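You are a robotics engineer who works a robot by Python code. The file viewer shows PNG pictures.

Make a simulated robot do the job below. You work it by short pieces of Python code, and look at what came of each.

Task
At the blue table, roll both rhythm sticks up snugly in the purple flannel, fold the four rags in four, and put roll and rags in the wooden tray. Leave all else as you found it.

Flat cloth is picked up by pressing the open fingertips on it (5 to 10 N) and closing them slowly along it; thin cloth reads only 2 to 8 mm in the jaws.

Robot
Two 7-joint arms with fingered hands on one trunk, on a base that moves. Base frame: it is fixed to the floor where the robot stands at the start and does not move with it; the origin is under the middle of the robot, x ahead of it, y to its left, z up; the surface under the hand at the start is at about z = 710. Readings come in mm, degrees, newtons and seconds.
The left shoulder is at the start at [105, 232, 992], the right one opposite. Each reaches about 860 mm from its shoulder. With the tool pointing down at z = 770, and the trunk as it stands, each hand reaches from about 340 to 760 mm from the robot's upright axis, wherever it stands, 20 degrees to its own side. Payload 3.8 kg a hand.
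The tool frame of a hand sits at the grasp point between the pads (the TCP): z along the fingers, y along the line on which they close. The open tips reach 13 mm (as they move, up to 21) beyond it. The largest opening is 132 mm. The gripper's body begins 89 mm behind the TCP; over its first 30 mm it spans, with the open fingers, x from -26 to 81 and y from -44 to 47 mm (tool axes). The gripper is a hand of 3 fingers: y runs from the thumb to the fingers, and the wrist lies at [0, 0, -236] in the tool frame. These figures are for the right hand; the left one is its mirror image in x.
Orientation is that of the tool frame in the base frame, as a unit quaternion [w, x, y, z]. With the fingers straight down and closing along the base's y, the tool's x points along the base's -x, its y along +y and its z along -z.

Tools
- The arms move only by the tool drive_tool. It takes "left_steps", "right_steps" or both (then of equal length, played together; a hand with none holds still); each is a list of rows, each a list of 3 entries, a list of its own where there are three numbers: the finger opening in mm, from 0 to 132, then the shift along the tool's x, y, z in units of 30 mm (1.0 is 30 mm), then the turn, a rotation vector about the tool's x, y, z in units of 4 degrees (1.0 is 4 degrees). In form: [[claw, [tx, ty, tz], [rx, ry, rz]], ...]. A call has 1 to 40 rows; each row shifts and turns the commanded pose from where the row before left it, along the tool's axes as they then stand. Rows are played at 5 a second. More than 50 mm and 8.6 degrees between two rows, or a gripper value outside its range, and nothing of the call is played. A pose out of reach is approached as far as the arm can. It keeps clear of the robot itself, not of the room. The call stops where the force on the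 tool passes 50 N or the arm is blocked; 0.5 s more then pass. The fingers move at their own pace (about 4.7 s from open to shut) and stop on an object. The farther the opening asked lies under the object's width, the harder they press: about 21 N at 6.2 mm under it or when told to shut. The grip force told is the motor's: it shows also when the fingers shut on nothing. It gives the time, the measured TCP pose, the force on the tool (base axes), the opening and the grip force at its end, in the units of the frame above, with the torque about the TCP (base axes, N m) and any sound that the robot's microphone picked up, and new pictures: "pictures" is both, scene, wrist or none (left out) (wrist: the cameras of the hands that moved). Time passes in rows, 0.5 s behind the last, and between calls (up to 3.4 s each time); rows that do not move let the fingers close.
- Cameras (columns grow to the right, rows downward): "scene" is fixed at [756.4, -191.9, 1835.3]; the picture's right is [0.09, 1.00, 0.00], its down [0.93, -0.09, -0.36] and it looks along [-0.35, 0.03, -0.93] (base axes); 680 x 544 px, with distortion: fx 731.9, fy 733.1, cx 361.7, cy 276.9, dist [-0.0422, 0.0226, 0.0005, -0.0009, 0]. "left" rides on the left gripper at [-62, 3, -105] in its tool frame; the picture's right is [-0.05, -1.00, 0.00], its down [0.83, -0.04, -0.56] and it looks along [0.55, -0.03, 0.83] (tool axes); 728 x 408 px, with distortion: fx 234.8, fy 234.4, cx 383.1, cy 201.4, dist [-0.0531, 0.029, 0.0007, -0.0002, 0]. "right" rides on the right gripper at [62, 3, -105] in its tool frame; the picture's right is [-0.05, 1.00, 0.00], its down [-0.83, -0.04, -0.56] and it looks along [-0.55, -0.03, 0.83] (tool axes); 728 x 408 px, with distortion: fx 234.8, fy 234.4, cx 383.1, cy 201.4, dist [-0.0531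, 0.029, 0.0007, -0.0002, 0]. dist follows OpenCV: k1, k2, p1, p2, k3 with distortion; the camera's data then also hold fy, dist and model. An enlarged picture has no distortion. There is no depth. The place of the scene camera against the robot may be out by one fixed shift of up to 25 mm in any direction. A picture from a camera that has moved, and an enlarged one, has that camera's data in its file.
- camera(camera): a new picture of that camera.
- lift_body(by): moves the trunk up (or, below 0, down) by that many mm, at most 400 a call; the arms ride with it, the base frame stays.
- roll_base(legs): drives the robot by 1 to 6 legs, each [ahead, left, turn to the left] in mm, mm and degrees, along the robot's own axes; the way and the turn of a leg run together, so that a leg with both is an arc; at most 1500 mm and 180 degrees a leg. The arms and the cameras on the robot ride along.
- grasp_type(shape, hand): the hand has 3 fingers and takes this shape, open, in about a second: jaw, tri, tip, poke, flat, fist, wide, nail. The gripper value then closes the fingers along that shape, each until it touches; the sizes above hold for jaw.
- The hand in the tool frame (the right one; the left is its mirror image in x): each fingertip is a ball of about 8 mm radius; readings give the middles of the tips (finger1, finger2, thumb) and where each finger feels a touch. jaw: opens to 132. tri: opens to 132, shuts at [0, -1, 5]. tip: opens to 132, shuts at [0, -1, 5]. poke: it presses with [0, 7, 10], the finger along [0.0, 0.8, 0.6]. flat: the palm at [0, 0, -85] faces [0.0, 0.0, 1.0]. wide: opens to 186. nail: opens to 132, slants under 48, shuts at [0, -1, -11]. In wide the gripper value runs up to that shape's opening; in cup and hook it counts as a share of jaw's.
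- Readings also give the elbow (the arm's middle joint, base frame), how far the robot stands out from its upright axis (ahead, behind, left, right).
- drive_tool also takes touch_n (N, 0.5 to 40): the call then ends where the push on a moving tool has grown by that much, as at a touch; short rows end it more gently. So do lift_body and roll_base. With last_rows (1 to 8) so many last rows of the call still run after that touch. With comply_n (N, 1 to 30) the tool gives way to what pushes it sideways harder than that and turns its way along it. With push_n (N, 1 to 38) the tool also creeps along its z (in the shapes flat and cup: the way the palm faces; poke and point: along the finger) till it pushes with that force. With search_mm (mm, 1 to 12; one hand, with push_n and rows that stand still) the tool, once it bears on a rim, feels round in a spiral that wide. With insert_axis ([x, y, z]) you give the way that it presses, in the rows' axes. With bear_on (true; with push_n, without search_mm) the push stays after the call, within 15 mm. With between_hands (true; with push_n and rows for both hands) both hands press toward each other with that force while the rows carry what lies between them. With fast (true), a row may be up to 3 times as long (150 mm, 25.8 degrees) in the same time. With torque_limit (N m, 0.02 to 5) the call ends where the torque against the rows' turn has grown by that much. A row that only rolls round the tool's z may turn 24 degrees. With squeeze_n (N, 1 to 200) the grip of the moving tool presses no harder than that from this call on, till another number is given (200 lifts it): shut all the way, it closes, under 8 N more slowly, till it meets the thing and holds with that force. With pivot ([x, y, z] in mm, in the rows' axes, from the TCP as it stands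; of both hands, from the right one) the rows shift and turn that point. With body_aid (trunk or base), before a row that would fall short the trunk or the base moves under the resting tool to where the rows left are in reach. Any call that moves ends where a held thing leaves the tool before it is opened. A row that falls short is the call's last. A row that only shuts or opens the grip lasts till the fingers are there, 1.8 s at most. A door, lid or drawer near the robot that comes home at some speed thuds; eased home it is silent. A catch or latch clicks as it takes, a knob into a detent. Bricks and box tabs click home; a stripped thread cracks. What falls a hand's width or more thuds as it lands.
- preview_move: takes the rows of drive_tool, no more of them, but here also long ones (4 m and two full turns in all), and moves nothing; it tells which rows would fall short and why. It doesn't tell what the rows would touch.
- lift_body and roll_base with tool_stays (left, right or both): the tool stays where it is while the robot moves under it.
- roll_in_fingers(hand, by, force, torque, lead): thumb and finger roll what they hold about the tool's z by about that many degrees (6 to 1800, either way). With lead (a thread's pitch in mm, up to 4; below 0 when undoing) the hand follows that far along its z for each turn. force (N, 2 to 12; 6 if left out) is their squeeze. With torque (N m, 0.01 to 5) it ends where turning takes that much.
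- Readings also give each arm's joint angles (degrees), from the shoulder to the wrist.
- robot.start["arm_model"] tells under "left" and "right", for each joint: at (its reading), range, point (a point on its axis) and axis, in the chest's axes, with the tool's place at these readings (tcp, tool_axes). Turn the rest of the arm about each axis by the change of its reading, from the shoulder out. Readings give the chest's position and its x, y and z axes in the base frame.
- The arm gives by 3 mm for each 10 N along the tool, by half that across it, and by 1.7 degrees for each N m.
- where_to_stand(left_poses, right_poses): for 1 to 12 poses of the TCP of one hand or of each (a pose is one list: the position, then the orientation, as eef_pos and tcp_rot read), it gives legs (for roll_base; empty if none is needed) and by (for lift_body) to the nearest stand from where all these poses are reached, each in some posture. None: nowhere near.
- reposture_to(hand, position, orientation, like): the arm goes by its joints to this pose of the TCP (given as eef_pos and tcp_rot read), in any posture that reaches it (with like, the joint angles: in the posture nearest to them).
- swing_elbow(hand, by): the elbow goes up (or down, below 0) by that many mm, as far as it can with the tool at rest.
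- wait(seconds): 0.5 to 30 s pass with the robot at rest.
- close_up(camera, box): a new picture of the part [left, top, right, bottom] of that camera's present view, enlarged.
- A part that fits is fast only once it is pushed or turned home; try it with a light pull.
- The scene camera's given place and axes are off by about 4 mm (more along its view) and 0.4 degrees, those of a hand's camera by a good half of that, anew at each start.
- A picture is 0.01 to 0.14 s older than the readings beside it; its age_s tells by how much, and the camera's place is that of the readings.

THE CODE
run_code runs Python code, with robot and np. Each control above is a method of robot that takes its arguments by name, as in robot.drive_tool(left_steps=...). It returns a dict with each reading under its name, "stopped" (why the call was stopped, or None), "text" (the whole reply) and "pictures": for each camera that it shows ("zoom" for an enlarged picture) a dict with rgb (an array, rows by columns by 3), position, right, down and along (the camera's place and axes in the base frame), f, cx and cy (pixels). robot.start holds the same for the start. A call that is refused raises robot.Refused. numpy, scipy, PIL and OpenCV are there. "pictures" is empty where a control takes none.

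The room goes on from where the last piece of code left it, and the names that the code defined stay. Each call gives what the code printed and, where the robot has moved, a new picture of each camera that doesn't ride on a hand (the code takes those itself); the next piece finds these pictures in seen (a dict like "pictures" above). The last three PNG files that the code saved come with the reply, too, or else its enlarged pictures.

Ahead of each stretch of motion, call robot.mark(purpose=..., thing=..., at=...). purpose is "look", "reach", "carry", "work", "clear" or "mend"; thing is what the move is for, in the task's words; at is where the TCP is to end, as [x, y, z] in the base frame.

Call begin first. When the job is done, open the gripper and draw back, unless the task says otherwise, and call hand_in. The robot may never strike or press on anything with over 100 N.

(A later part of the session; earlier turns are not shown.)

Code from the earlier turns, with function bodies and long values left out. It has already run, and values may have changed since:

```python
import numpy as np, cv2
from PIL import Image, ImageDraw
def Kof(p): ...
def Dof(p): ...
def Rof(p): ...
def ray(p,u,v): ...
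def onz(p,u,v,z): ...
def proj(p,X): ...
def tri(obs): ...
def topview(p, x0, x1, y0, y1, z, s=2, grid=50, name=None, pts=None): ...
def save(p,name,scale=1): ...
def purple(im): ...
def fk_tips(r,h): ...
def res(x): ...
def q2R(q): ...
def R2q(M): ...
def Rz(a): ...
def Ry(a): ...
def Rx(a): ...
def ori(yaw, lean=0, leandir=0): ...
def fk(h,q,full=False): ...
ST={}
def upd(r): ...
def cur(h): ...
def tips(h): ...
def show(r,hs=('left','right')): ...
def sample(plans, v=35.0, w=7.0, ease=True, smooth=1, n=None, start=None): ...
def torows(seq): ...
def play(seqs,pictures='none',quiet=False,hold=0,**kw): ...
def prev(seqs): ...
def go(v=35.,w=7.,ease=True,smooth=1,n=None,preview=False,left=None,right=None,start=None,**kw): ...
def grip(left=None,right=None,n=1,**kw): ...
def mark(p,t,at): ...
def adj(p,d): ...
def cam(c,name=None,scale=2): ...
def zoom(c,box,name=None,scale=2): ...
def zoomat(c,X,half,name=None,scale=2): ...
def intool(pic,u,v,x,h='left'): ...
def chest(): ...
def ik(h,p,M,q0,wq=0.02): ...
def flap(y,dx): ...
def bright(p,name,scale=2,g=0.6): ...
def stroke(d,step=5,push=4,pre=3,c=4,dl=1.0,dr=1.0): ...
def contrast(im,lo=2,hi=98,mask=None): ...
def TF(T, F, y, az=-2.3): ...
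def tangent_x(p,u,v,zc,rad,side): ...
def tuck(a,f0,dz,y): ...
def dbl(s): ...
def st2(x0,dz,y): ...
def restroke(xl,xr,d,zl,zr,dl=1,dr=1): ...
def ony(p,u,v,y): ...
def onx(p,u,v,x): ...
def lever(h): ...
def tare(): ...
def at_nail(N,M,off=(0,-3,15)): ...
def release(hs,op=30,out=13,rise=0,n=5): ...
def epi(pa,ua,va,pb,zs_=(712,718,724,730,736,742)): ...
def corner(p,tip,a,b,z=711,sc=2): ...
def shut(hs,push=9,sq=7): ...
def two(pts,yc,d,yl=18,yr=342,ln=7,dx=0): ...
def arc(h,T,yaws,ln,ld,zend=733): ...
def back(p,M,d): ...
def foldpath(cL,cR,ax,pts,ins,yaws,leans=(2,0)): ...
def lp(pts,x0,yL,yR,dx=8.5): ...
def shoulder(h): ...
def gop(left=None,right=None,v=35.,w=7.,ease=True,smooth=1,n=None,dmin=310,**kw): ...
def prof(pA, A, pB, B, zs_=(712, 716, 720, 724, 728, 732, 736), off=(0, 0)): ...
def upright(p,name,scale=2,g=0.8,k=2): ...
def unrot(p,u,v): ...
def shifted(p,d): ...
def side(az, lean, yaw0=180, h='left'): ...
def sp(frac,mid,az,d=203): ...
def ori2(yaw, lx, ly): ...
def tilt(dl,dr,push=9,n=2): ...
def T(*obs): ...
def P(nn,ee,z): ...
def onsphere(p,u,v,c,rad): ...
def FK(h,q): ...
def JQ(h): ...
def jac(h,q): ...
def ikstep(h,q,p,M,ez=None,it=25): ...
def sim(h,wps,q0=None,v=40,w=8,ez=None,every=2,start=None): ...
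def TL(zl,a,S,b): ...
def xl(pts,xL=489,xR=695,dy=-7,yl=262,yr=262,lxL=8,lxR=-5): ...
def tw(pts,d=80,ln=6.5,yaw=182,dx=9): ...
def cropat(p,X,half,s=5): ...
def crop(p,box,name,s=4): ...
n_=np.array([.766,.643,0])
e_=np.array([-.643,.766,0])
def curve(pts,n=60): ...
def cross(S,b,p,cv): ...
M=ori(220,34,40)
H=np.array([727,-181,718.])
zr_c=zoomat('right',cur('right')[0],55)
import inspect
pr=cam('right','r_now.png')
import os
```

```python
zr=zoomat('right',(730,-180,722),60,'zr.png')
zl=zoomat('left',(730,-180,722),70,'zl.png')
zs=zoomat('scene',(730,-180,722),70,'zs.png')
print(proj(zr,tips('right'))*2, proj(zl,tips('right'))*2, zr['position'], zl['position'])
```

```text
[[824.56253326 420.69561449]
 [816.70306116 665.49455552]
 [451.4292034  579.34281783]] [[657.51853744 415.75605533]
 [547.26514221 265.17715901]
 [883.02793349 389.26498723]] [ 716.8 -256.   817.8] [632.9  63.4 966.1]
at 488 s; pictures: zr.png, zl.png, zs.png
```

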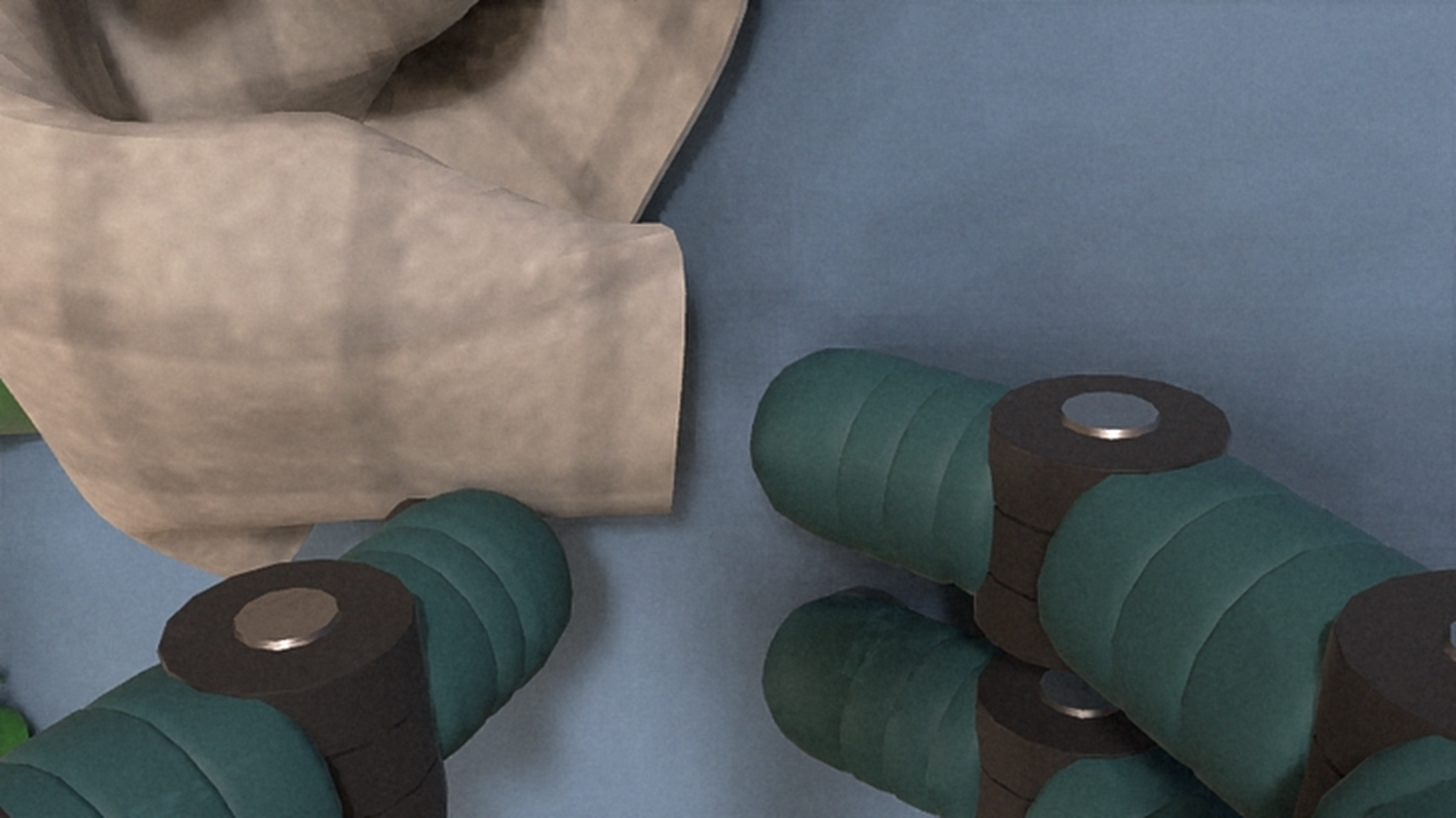

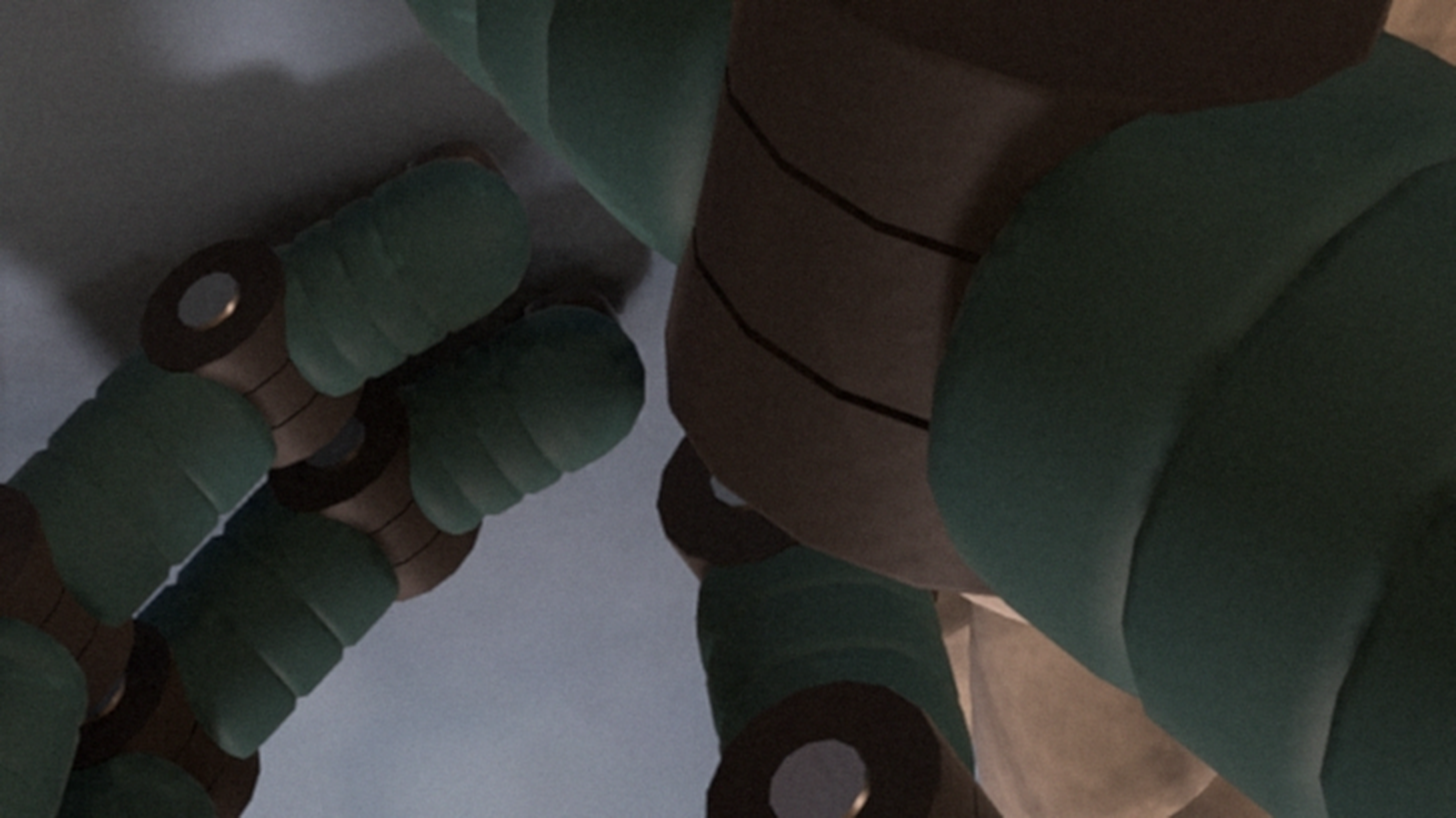

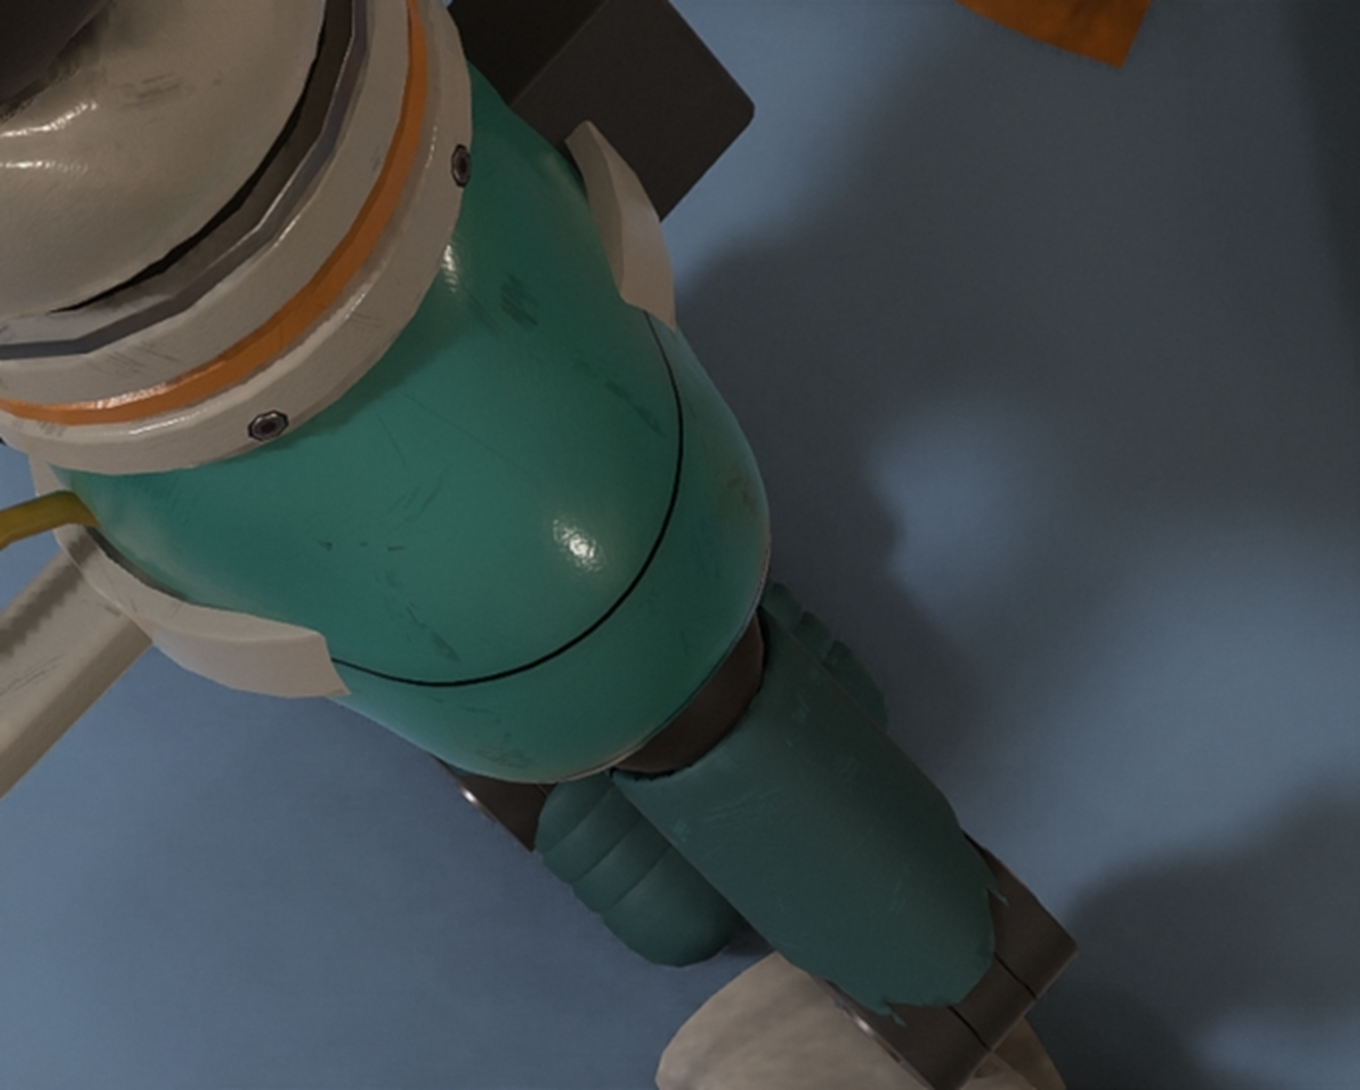

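```python
f1=tips('right')[0]
print(proj(zs,f1)*2, proj(zs,tips('right')[2])*2)
Xs=onz(zs,678/2,905/2,f1[2]); print('scene f1',Xs, f1-Xs)
S=shifted(zs,f1-Xs)
for uv in [(672,228),(684,280),(684,330),(680,420),(672,513)]:
    print(uv)
    for z in (712,718,724,730,736):
        X=onz(zr,uv[0]/2,uv[1]/2,z); print('   ',X.round(1),(proj(S,X)[0]*2).round(), 'n,e',round((X-H)@n_,1),round((X-H)@e_,1))
print((f1-H)@n_,(f1-H)@e_)
```

```text
[[ 632.53913367 1002.0882183 ]] [[ 899.88499687 1091.9601195 ]]
scene f1 [ 714.93102761 -179.14896899  718.96598301] [ 9.12051514e+00 -5.79431630e+00 -1.13686838e-13]
(672, 228)
    [ 746.2 -181.7  712. ] [ 731. 1125.] n,e 14.3 -12.9
    [ 744.5 -185.9  718. ] [ 690. 1112.] n,e 10.3 -15.0
    [ 742.9 -190.1  724. ] [ 649. 1098.] n,e 6.3 -17.2
    [ 741.2 -194.3  730. ] [ 607. 1085.] n,e 2.3 -19.4
    [ 739.5 -198.6  736. ] [ 565. 1072.] n,e -1.7 -21.5
(684, 280)
    [ 742.5 -178.9  712. ] [ 753. 1084.] n,e 13.2 -8.3
    [ 741.  -183.3  718. ] [ 711. 1073.] n,e 9.3 -10.8
    [ 739.6 -187.6  724. ] [ 669. 1062.] n,e 5.4 -13.2
    [ 738.1 -192.   730. ] [ 626. 1051.] n,e 1.4 -15.6
    [ 736.7 -196.4  736. ] [ 583. 1040.] n,e -2.5 -18.0
(684, 330)
    [ 739.6 -175.2  712. ] [ 785. 1052.] n,e 13.4 -3.6
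    [ 738.3 -179.7  718. ] [ 742. 1042.] n,e 9.5 -6.3
    [ 737.  -184.3  724. ] [ 698. 1033.] n,e 5.5 -9.0
    [ 735.7 -188.9  730. ] [ 653. 1024.] n,e 1.6 -11.7
    [ 734.4 -193.5  736. ] [ 608. 1014.] n,e -2.3 -14.4
(680, 420)
    [ 734.4 -167.7  712. ] [850. 992.] n,e 14.3 5.5
    [ 733.4 -172.7  718. ] [803. 986.] n,e 10.3 2.3
    [ 732.4 -177.7  724. ] [756. 980.] n,e 6.3 -0.9
    [ 731.4 -182.7  730. ] [708. 973.] n,e 2.3 -4.1
    [ 730.4 -187.7  736. ] [660. 967.] n,e -1.7 -7.3
(672, 513)
    [ 728.9 -158.8  712. ] [927. 928.] n,e 15.7 15.8
    [ 728.2 -164.3  718. ] [876. 925.] n,e 11.6 12.0
    [ 727.5 -169.8  724. ] [825. 922.] n,e 7.6 8.2
    [ 726.8 -175.4  730. ] [773. 919.] n,e 3.5 4.4
    [ 726.1 -180.9  736. ] [720. 916.] n,e -0.6 0.7
-4.794050694070252 -1.12469851998335
at 488 s; pictures: none, as the robot has not moved
```

```python
tgt=P(15,7.5,732.8)
mark('reach','white rag',tgt)
r=gop(right=[(tgt,M,16)],v=4,ease=False,squeeze_n=7)
zr=zoomat('right',(735,-175,722),60,'zr.png')
zs=zoomat('scene',(735,-175,722),70,'zs.png')
print(tips('right'))
```

```text
t 489.4 stopped: None
  right [ 733.5 -165.   733.7] yaw -140.0 z [ 0.43  0.36 -0.83] F [-0.3, -0.6, 0.2] gap 14.6 gf 0.0 q [121, 44, -88, 96, -114, 52, 50]
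  | right joints allow a turn about the tool's z of: [170.0, -260.0]
  | stops so far: 2
[[ 733.85154275 -180.64328529  719.36598301]
 [ 718.30952193 -161.83226284  719.65062929]
 [ 745.78465178 -154.32787518  739.05659244]]
at 489 s; pictures: scene, zr.png, zs.png
```

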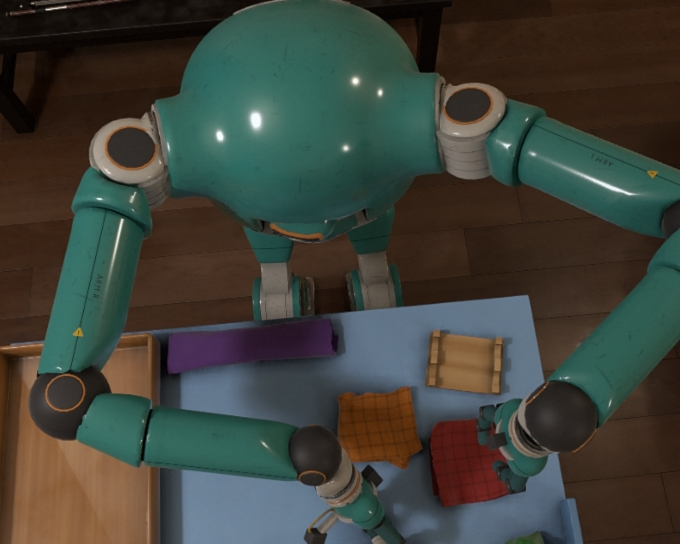

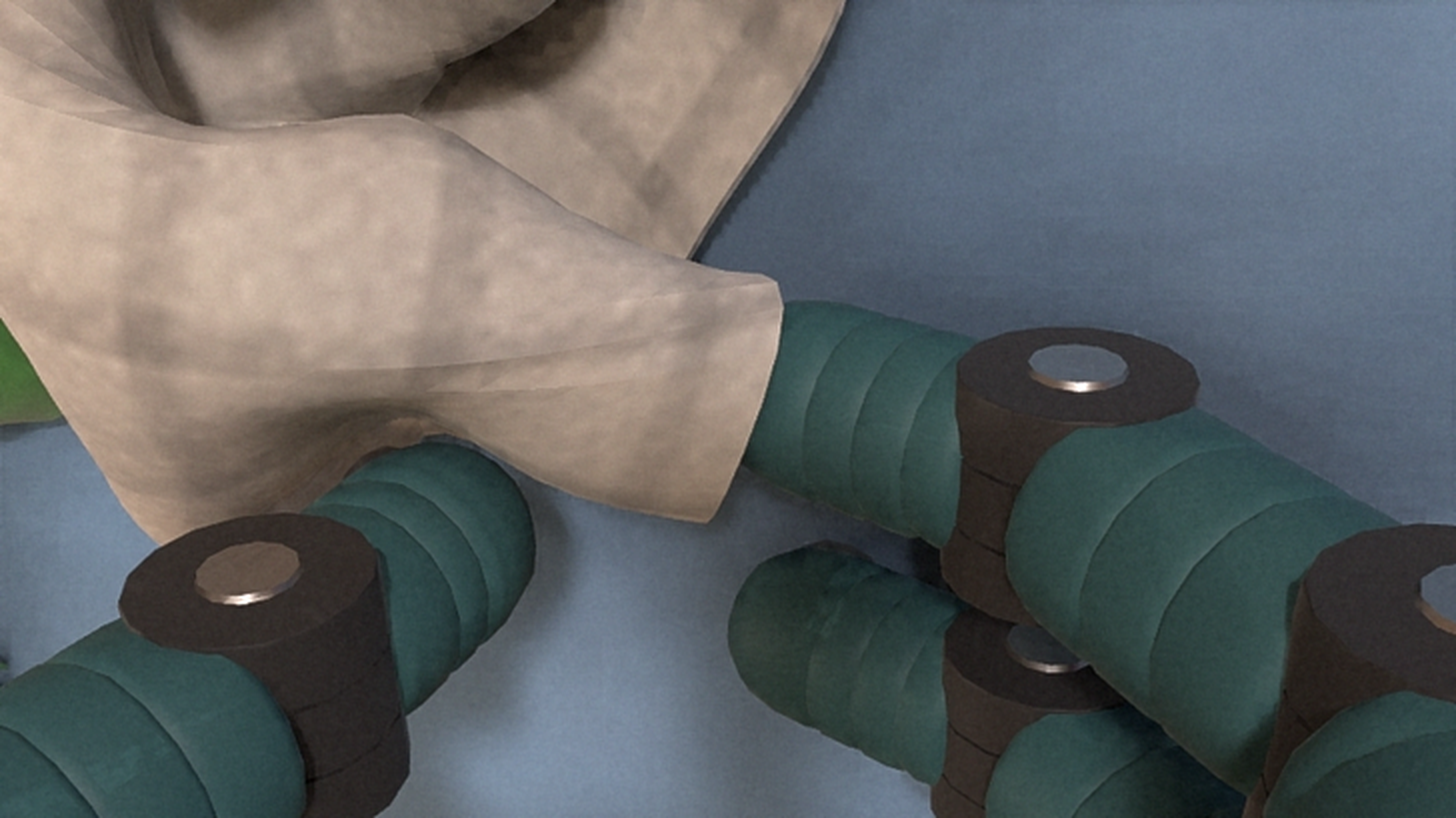

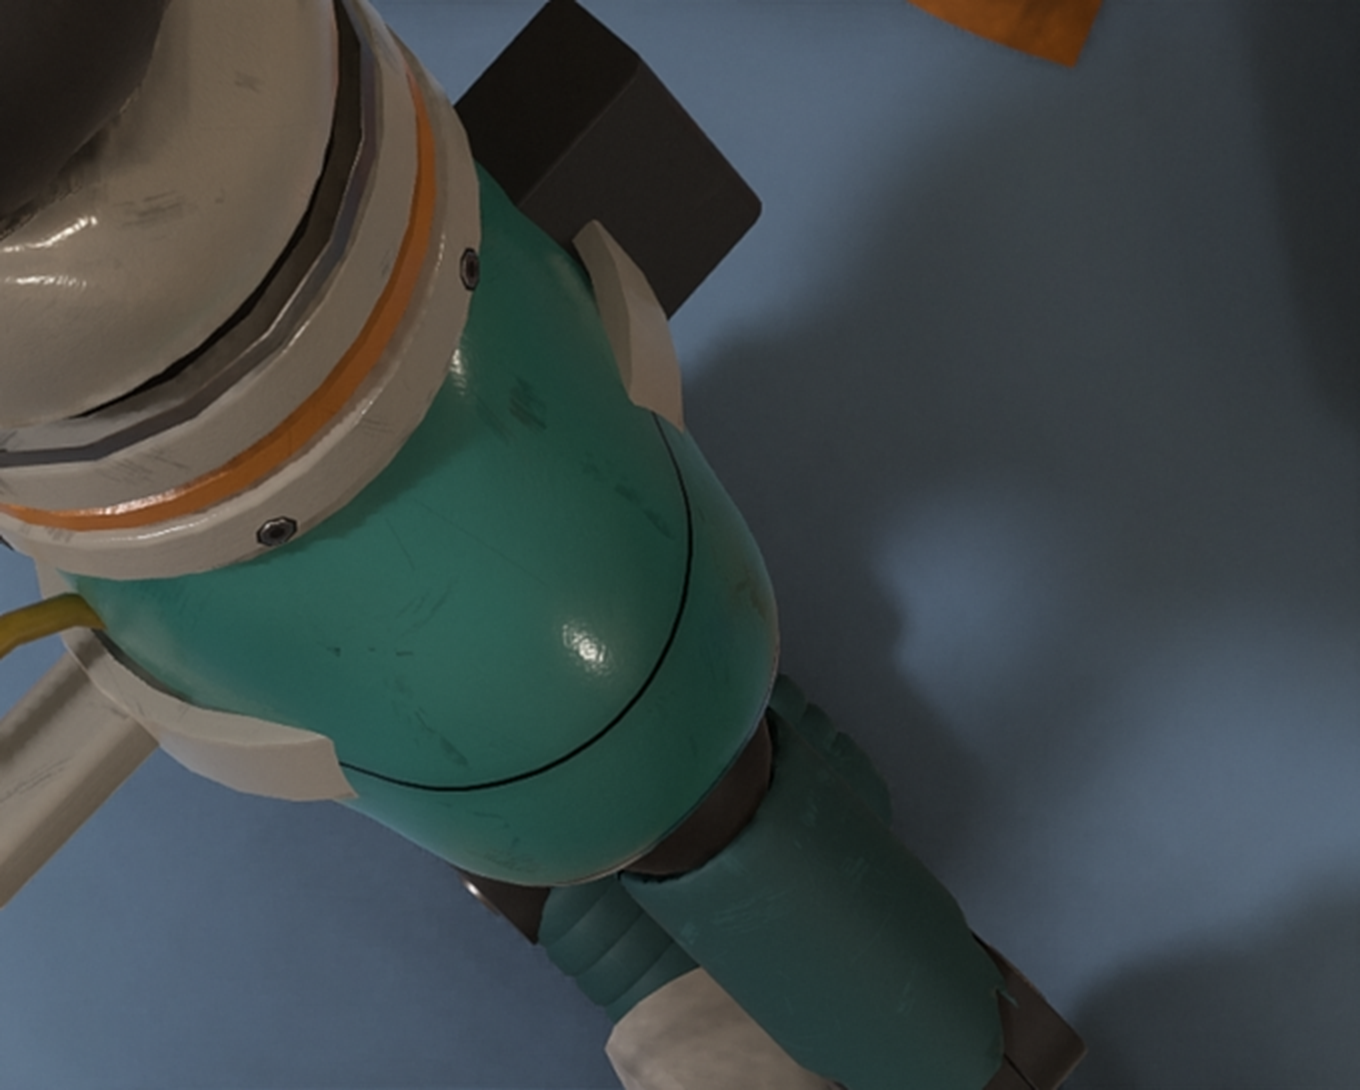

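```python
tgt=P(18,7.5,732.8)
r=gop(right=[(tgt,M,0)],v=3,ease=False,squeeze_n=7,hold=1)
r=grip(right=0,n=1,squeeze_n=7)
zr=zoomat('right',(735,-170,726),60,'zr.png')
print(tips('right'), ST.get('right_touch'), [l for l in r['text'].split('\n') if 'touch' in l])
```

```text
t 490.3 stopped: None
  right [ 736.1 -163.9  732.4] yaw -139.7 z [ 0.42  0.37 -0.83] F [-0.3, -0.7, 0.3] gap 0.0 gf 0.0 q [120, 44, -88, 96, -114, 52, 49]
  | right joints allow a turn about the tool's z of: [170.0, -260.0]
  | stops so far: 2
t 490.9 stopped: None
  right [ 736.1 -164.   732.5] yaw -139.7 z [ 0.42  0.37 -0.83] F [-0.3, -0.8, 0.1] gap 0.0 gf 7.7 q [120, 45, -88, 96, -114, 52, 49]
  | left_mean force: [-0.4, -0.64, -0.1]
  | right_mean force: [-0.31, -0.75, 0.12]
  | right joints allow a turn about the tool's z of: [170.0, -260.0]
  | stops so far: 2
[[ 744.56585756 -173.68571985  724.92199982]
 [ 728.44446892 -154.06566589  727.18569387]
 [ 740.72438817 -160.17633633  731.4976876 ]] [[16.8, 7.2, 14.0], None, None] []
at 491 s; pictures: scene, zr.png
```

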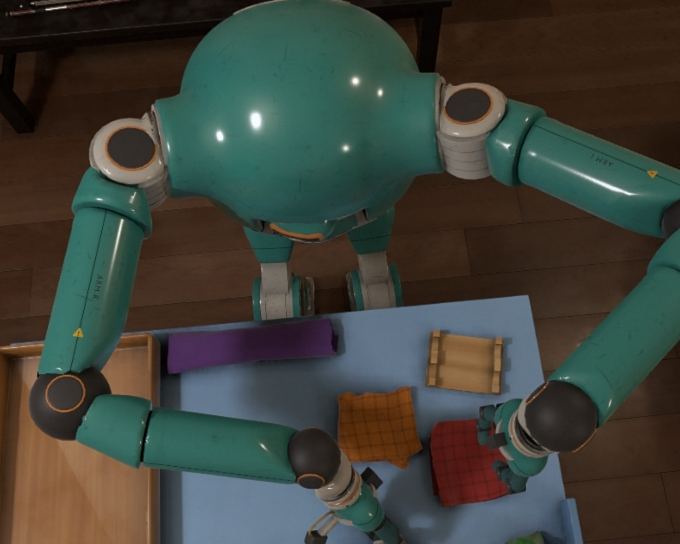

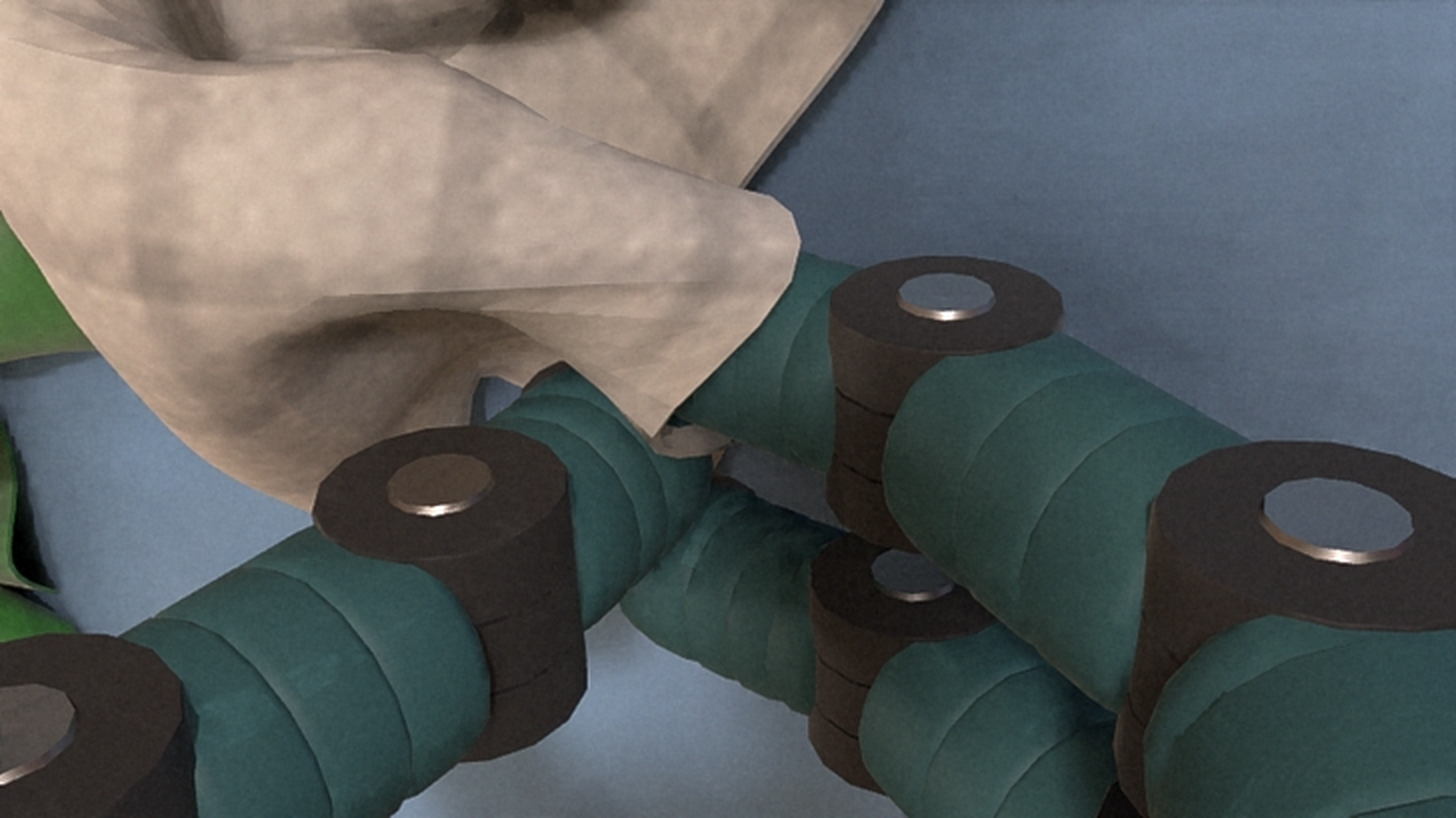

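```python
mark('carry','white rag',(670,-370,1062))
r=gop(right=[((737,-166,750),M,0,12),((742,-178,800),ori(220,26,40),0,22)],ease=False,squeeze_n=7)
pr=cam('right'); bright(pr,'r_now.png',2,0.8)
```

```text
t 492.1 stopped: None
  right [ 741.3 -177.2  800.1] yaw -140.1 z [ 0.34  0.28 -0.9 ] F [-0.1, -0.5, -0.1] gap 0.0 gf 6.6 q [128, 44, -84, 90, -97, 63, 37]
  | right joints allow a turn about the tool's z of: [140.0, -210.0]
  | stops so far: 2
at 492 s; pictures: scene, r_now.png
```

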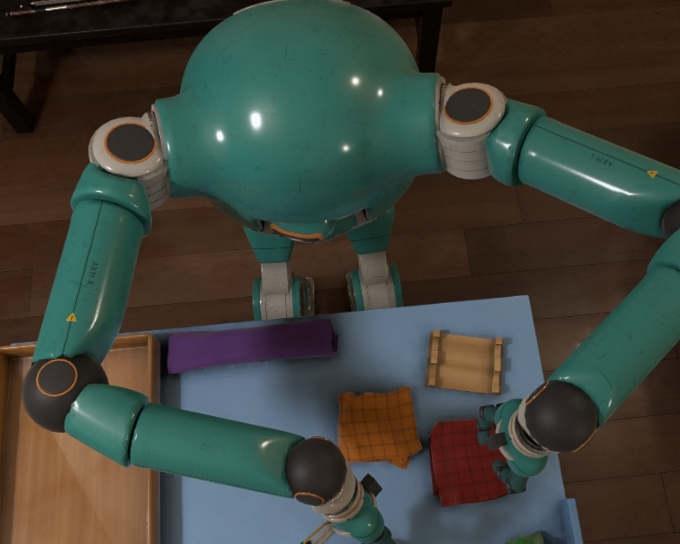

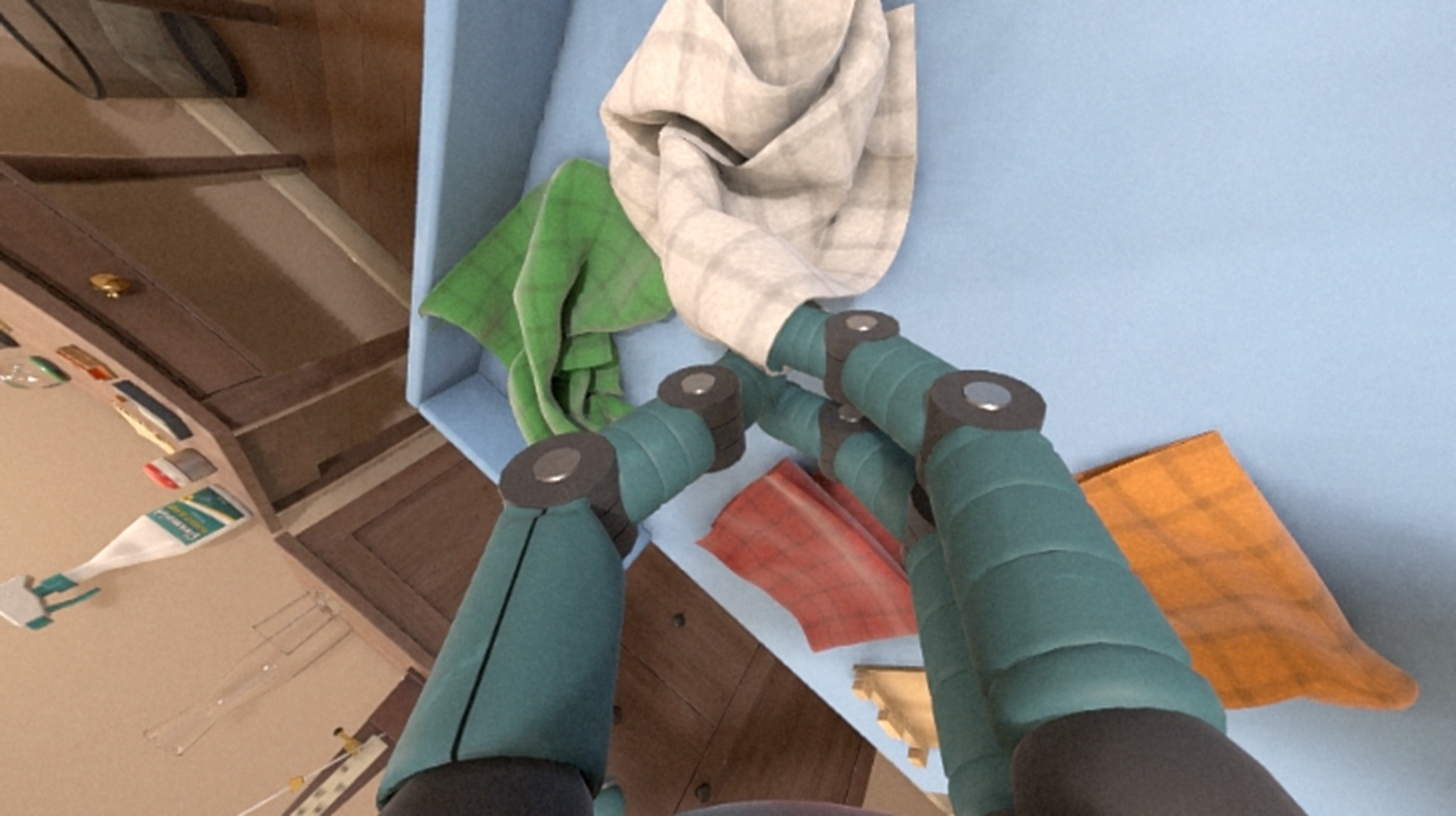

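```python
r=gop(right=[((742,-215,900),ori(220,18,30),0,30),((722,-290,1000),ori(220,12,20),0,30),((675,-370,1062),ori(220,8,10),0,25)],squeeze_n=7)
pr=cam('right'); bright(pr,'r_now.png',2,0.8)
pl=cam('left'); bright(pl,'l_now.png',2,0.8)
zs=zoomat('scene',(675,-370,900),170,'zs.png')
print(ST['right_elbow'],ST['left_elbow'])
```

```text
t 495.4 stopped: None
  right [ 675.6 -370.2 1062. ] yaw -139.7 z [ 0.14  0.02 -0.99] F [0.1, -0.7, -0.3] gap 0.0 gf 6.6 q [152, 61, -77, 78, -70, 109, 14]
  | right joints allow a turn about the tool's z of: [160.0, -180.0]
  | stops so far: 2
[474.0, -582.1, 1162.0] [437.0, 236.9, 1087.2]
at 497 s; pictures: scene, r_now.png, l_now.png, zs.png
```

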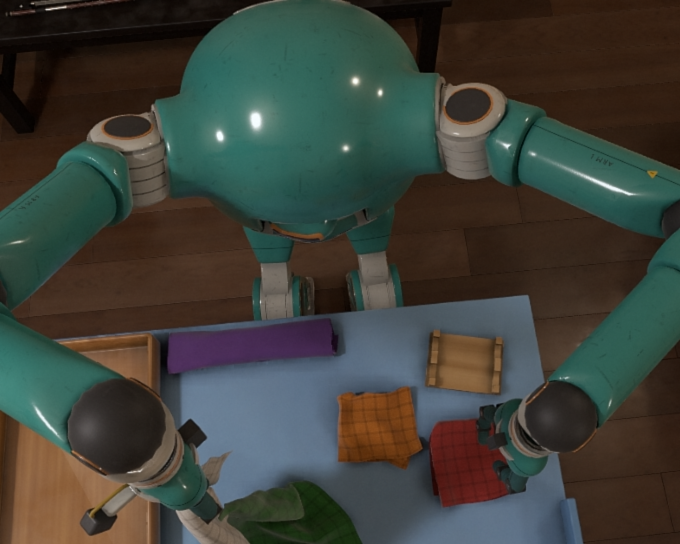

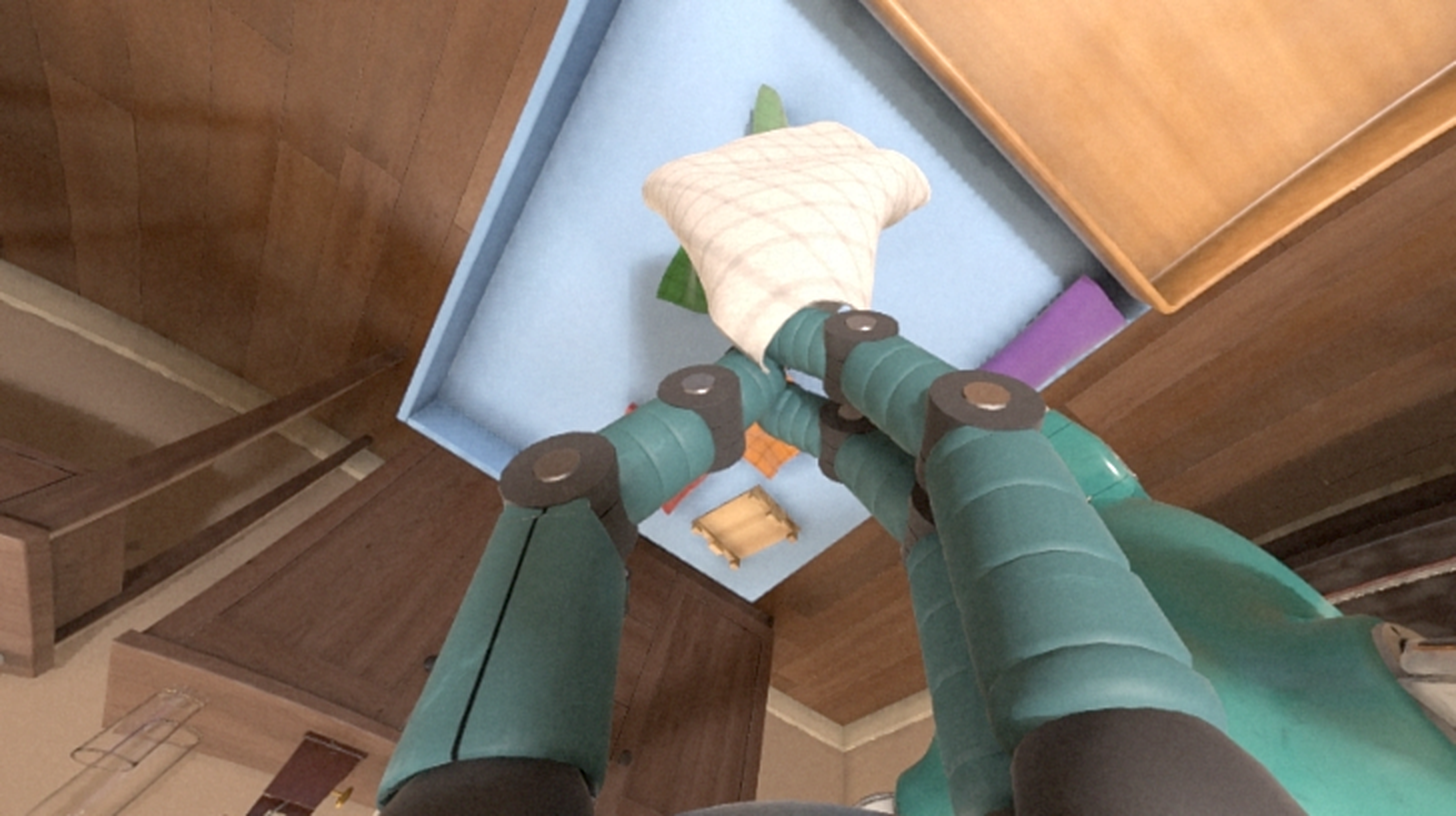

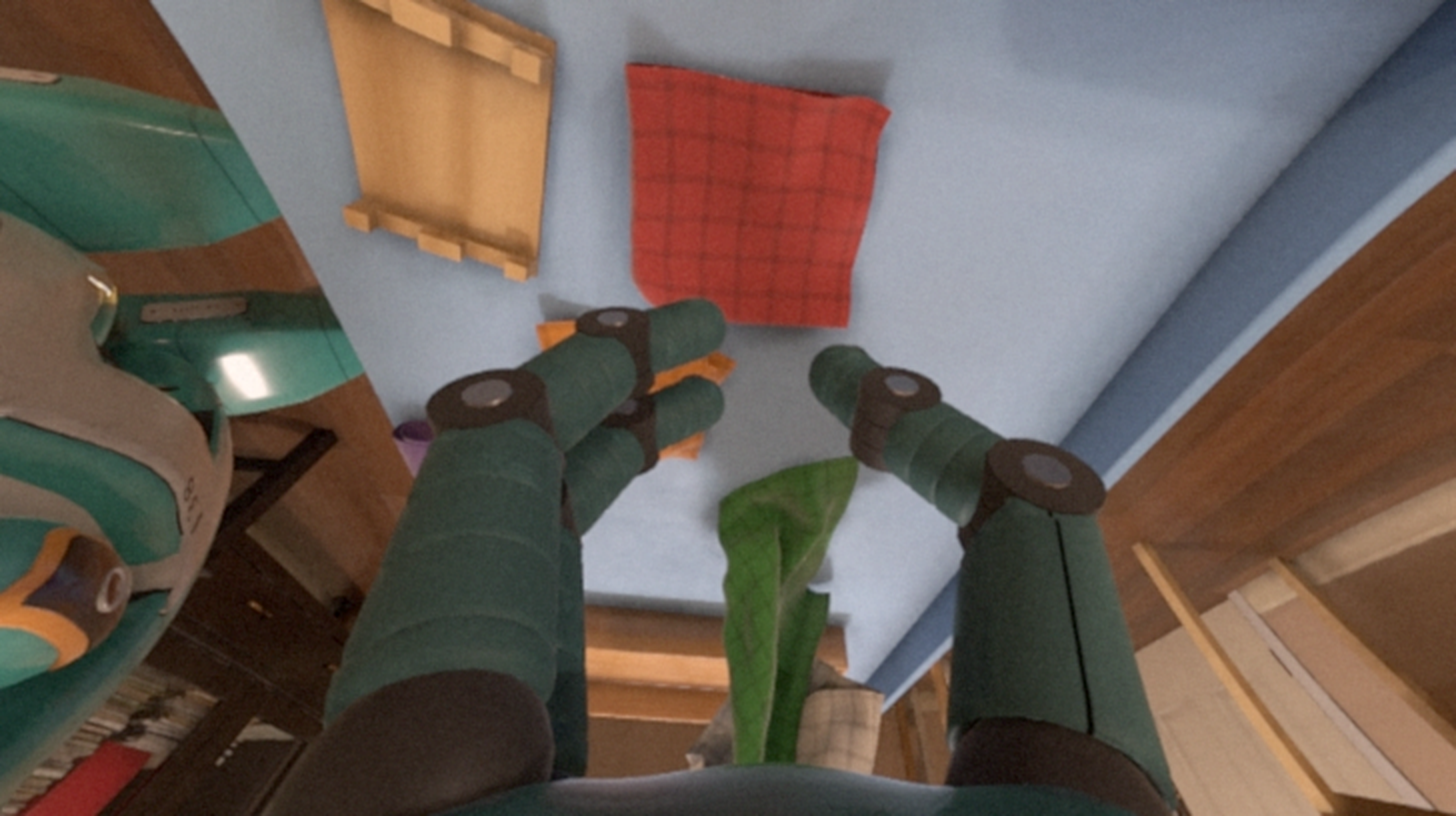

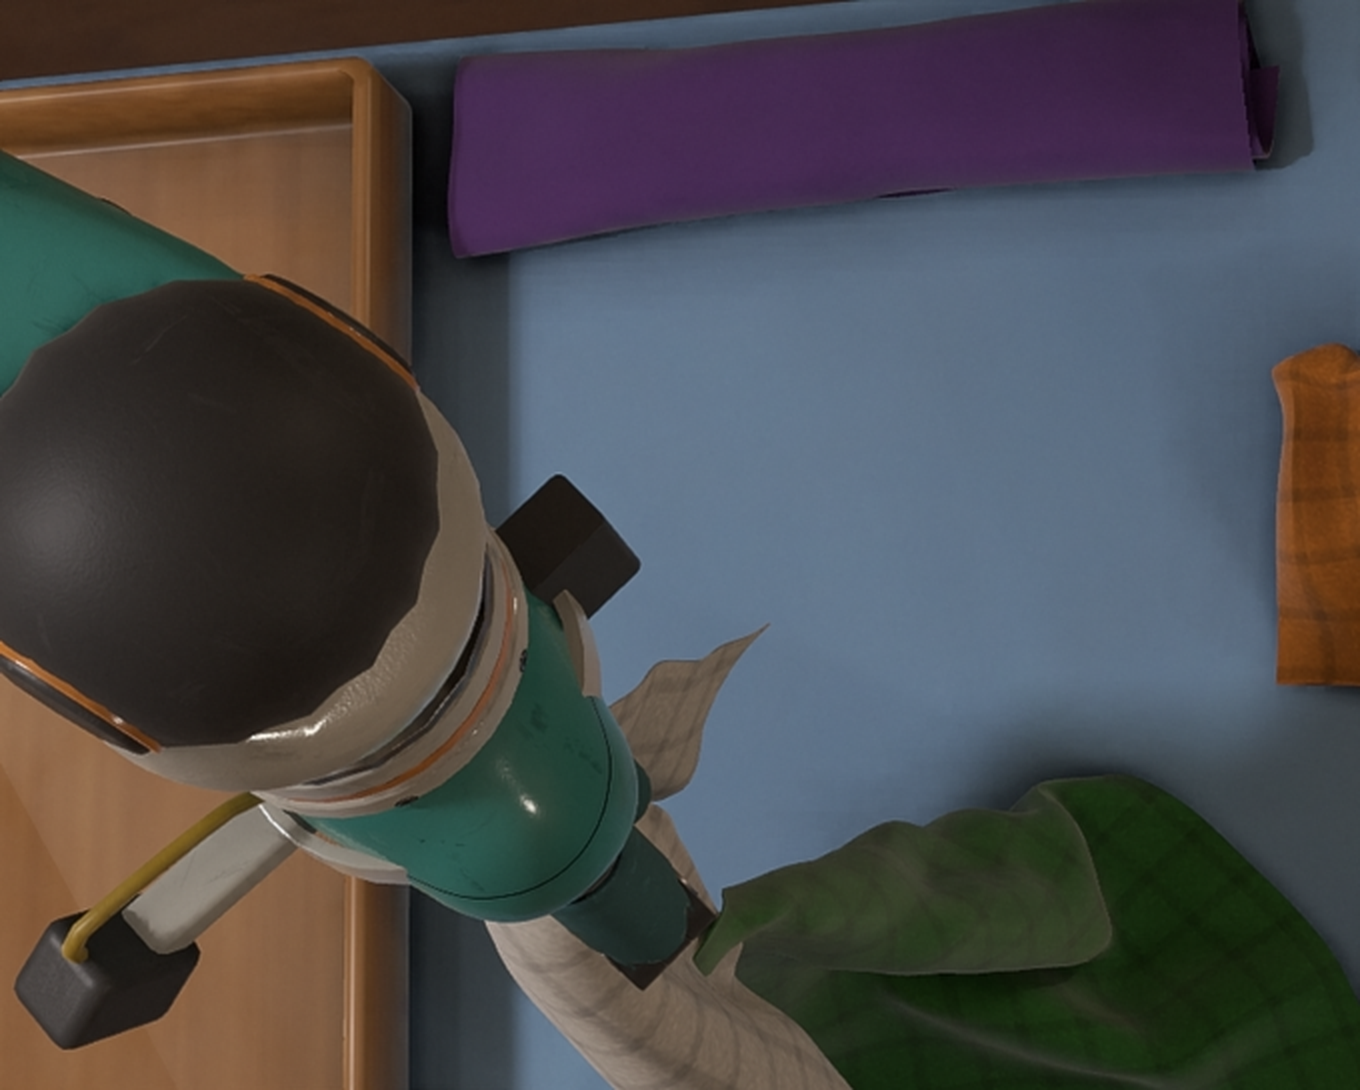

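```python
pl=cam('left')
zl=zoom('left',[250,210,510,408],'zl.png'); upright(zl,'zl.png') if False else None
Image.fromarray(zl['rgb'][::-1,::-1]).resize((1456,int(1456*zl['rgb'].shape[0]/zl['rgb'].shape[1])),Image.LANCZOS).point(lambda v:255*(v/255)**0.7).save('zl.png')
zr=zoom('right',[290,20,490,200],'zr.png')
zs=zoom('scene',[150,420,400,544],'zs.png')
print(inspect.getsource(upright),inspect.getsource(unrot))
```

```text
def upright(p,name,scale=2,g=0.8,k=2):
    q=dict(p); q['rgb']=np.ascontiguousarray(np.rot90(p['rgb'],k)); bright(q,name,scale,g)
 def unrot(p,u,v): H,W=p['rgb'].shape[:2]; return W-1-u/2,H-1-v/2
at 497 s; pictures: zl.png, zr.png, zs.png
```

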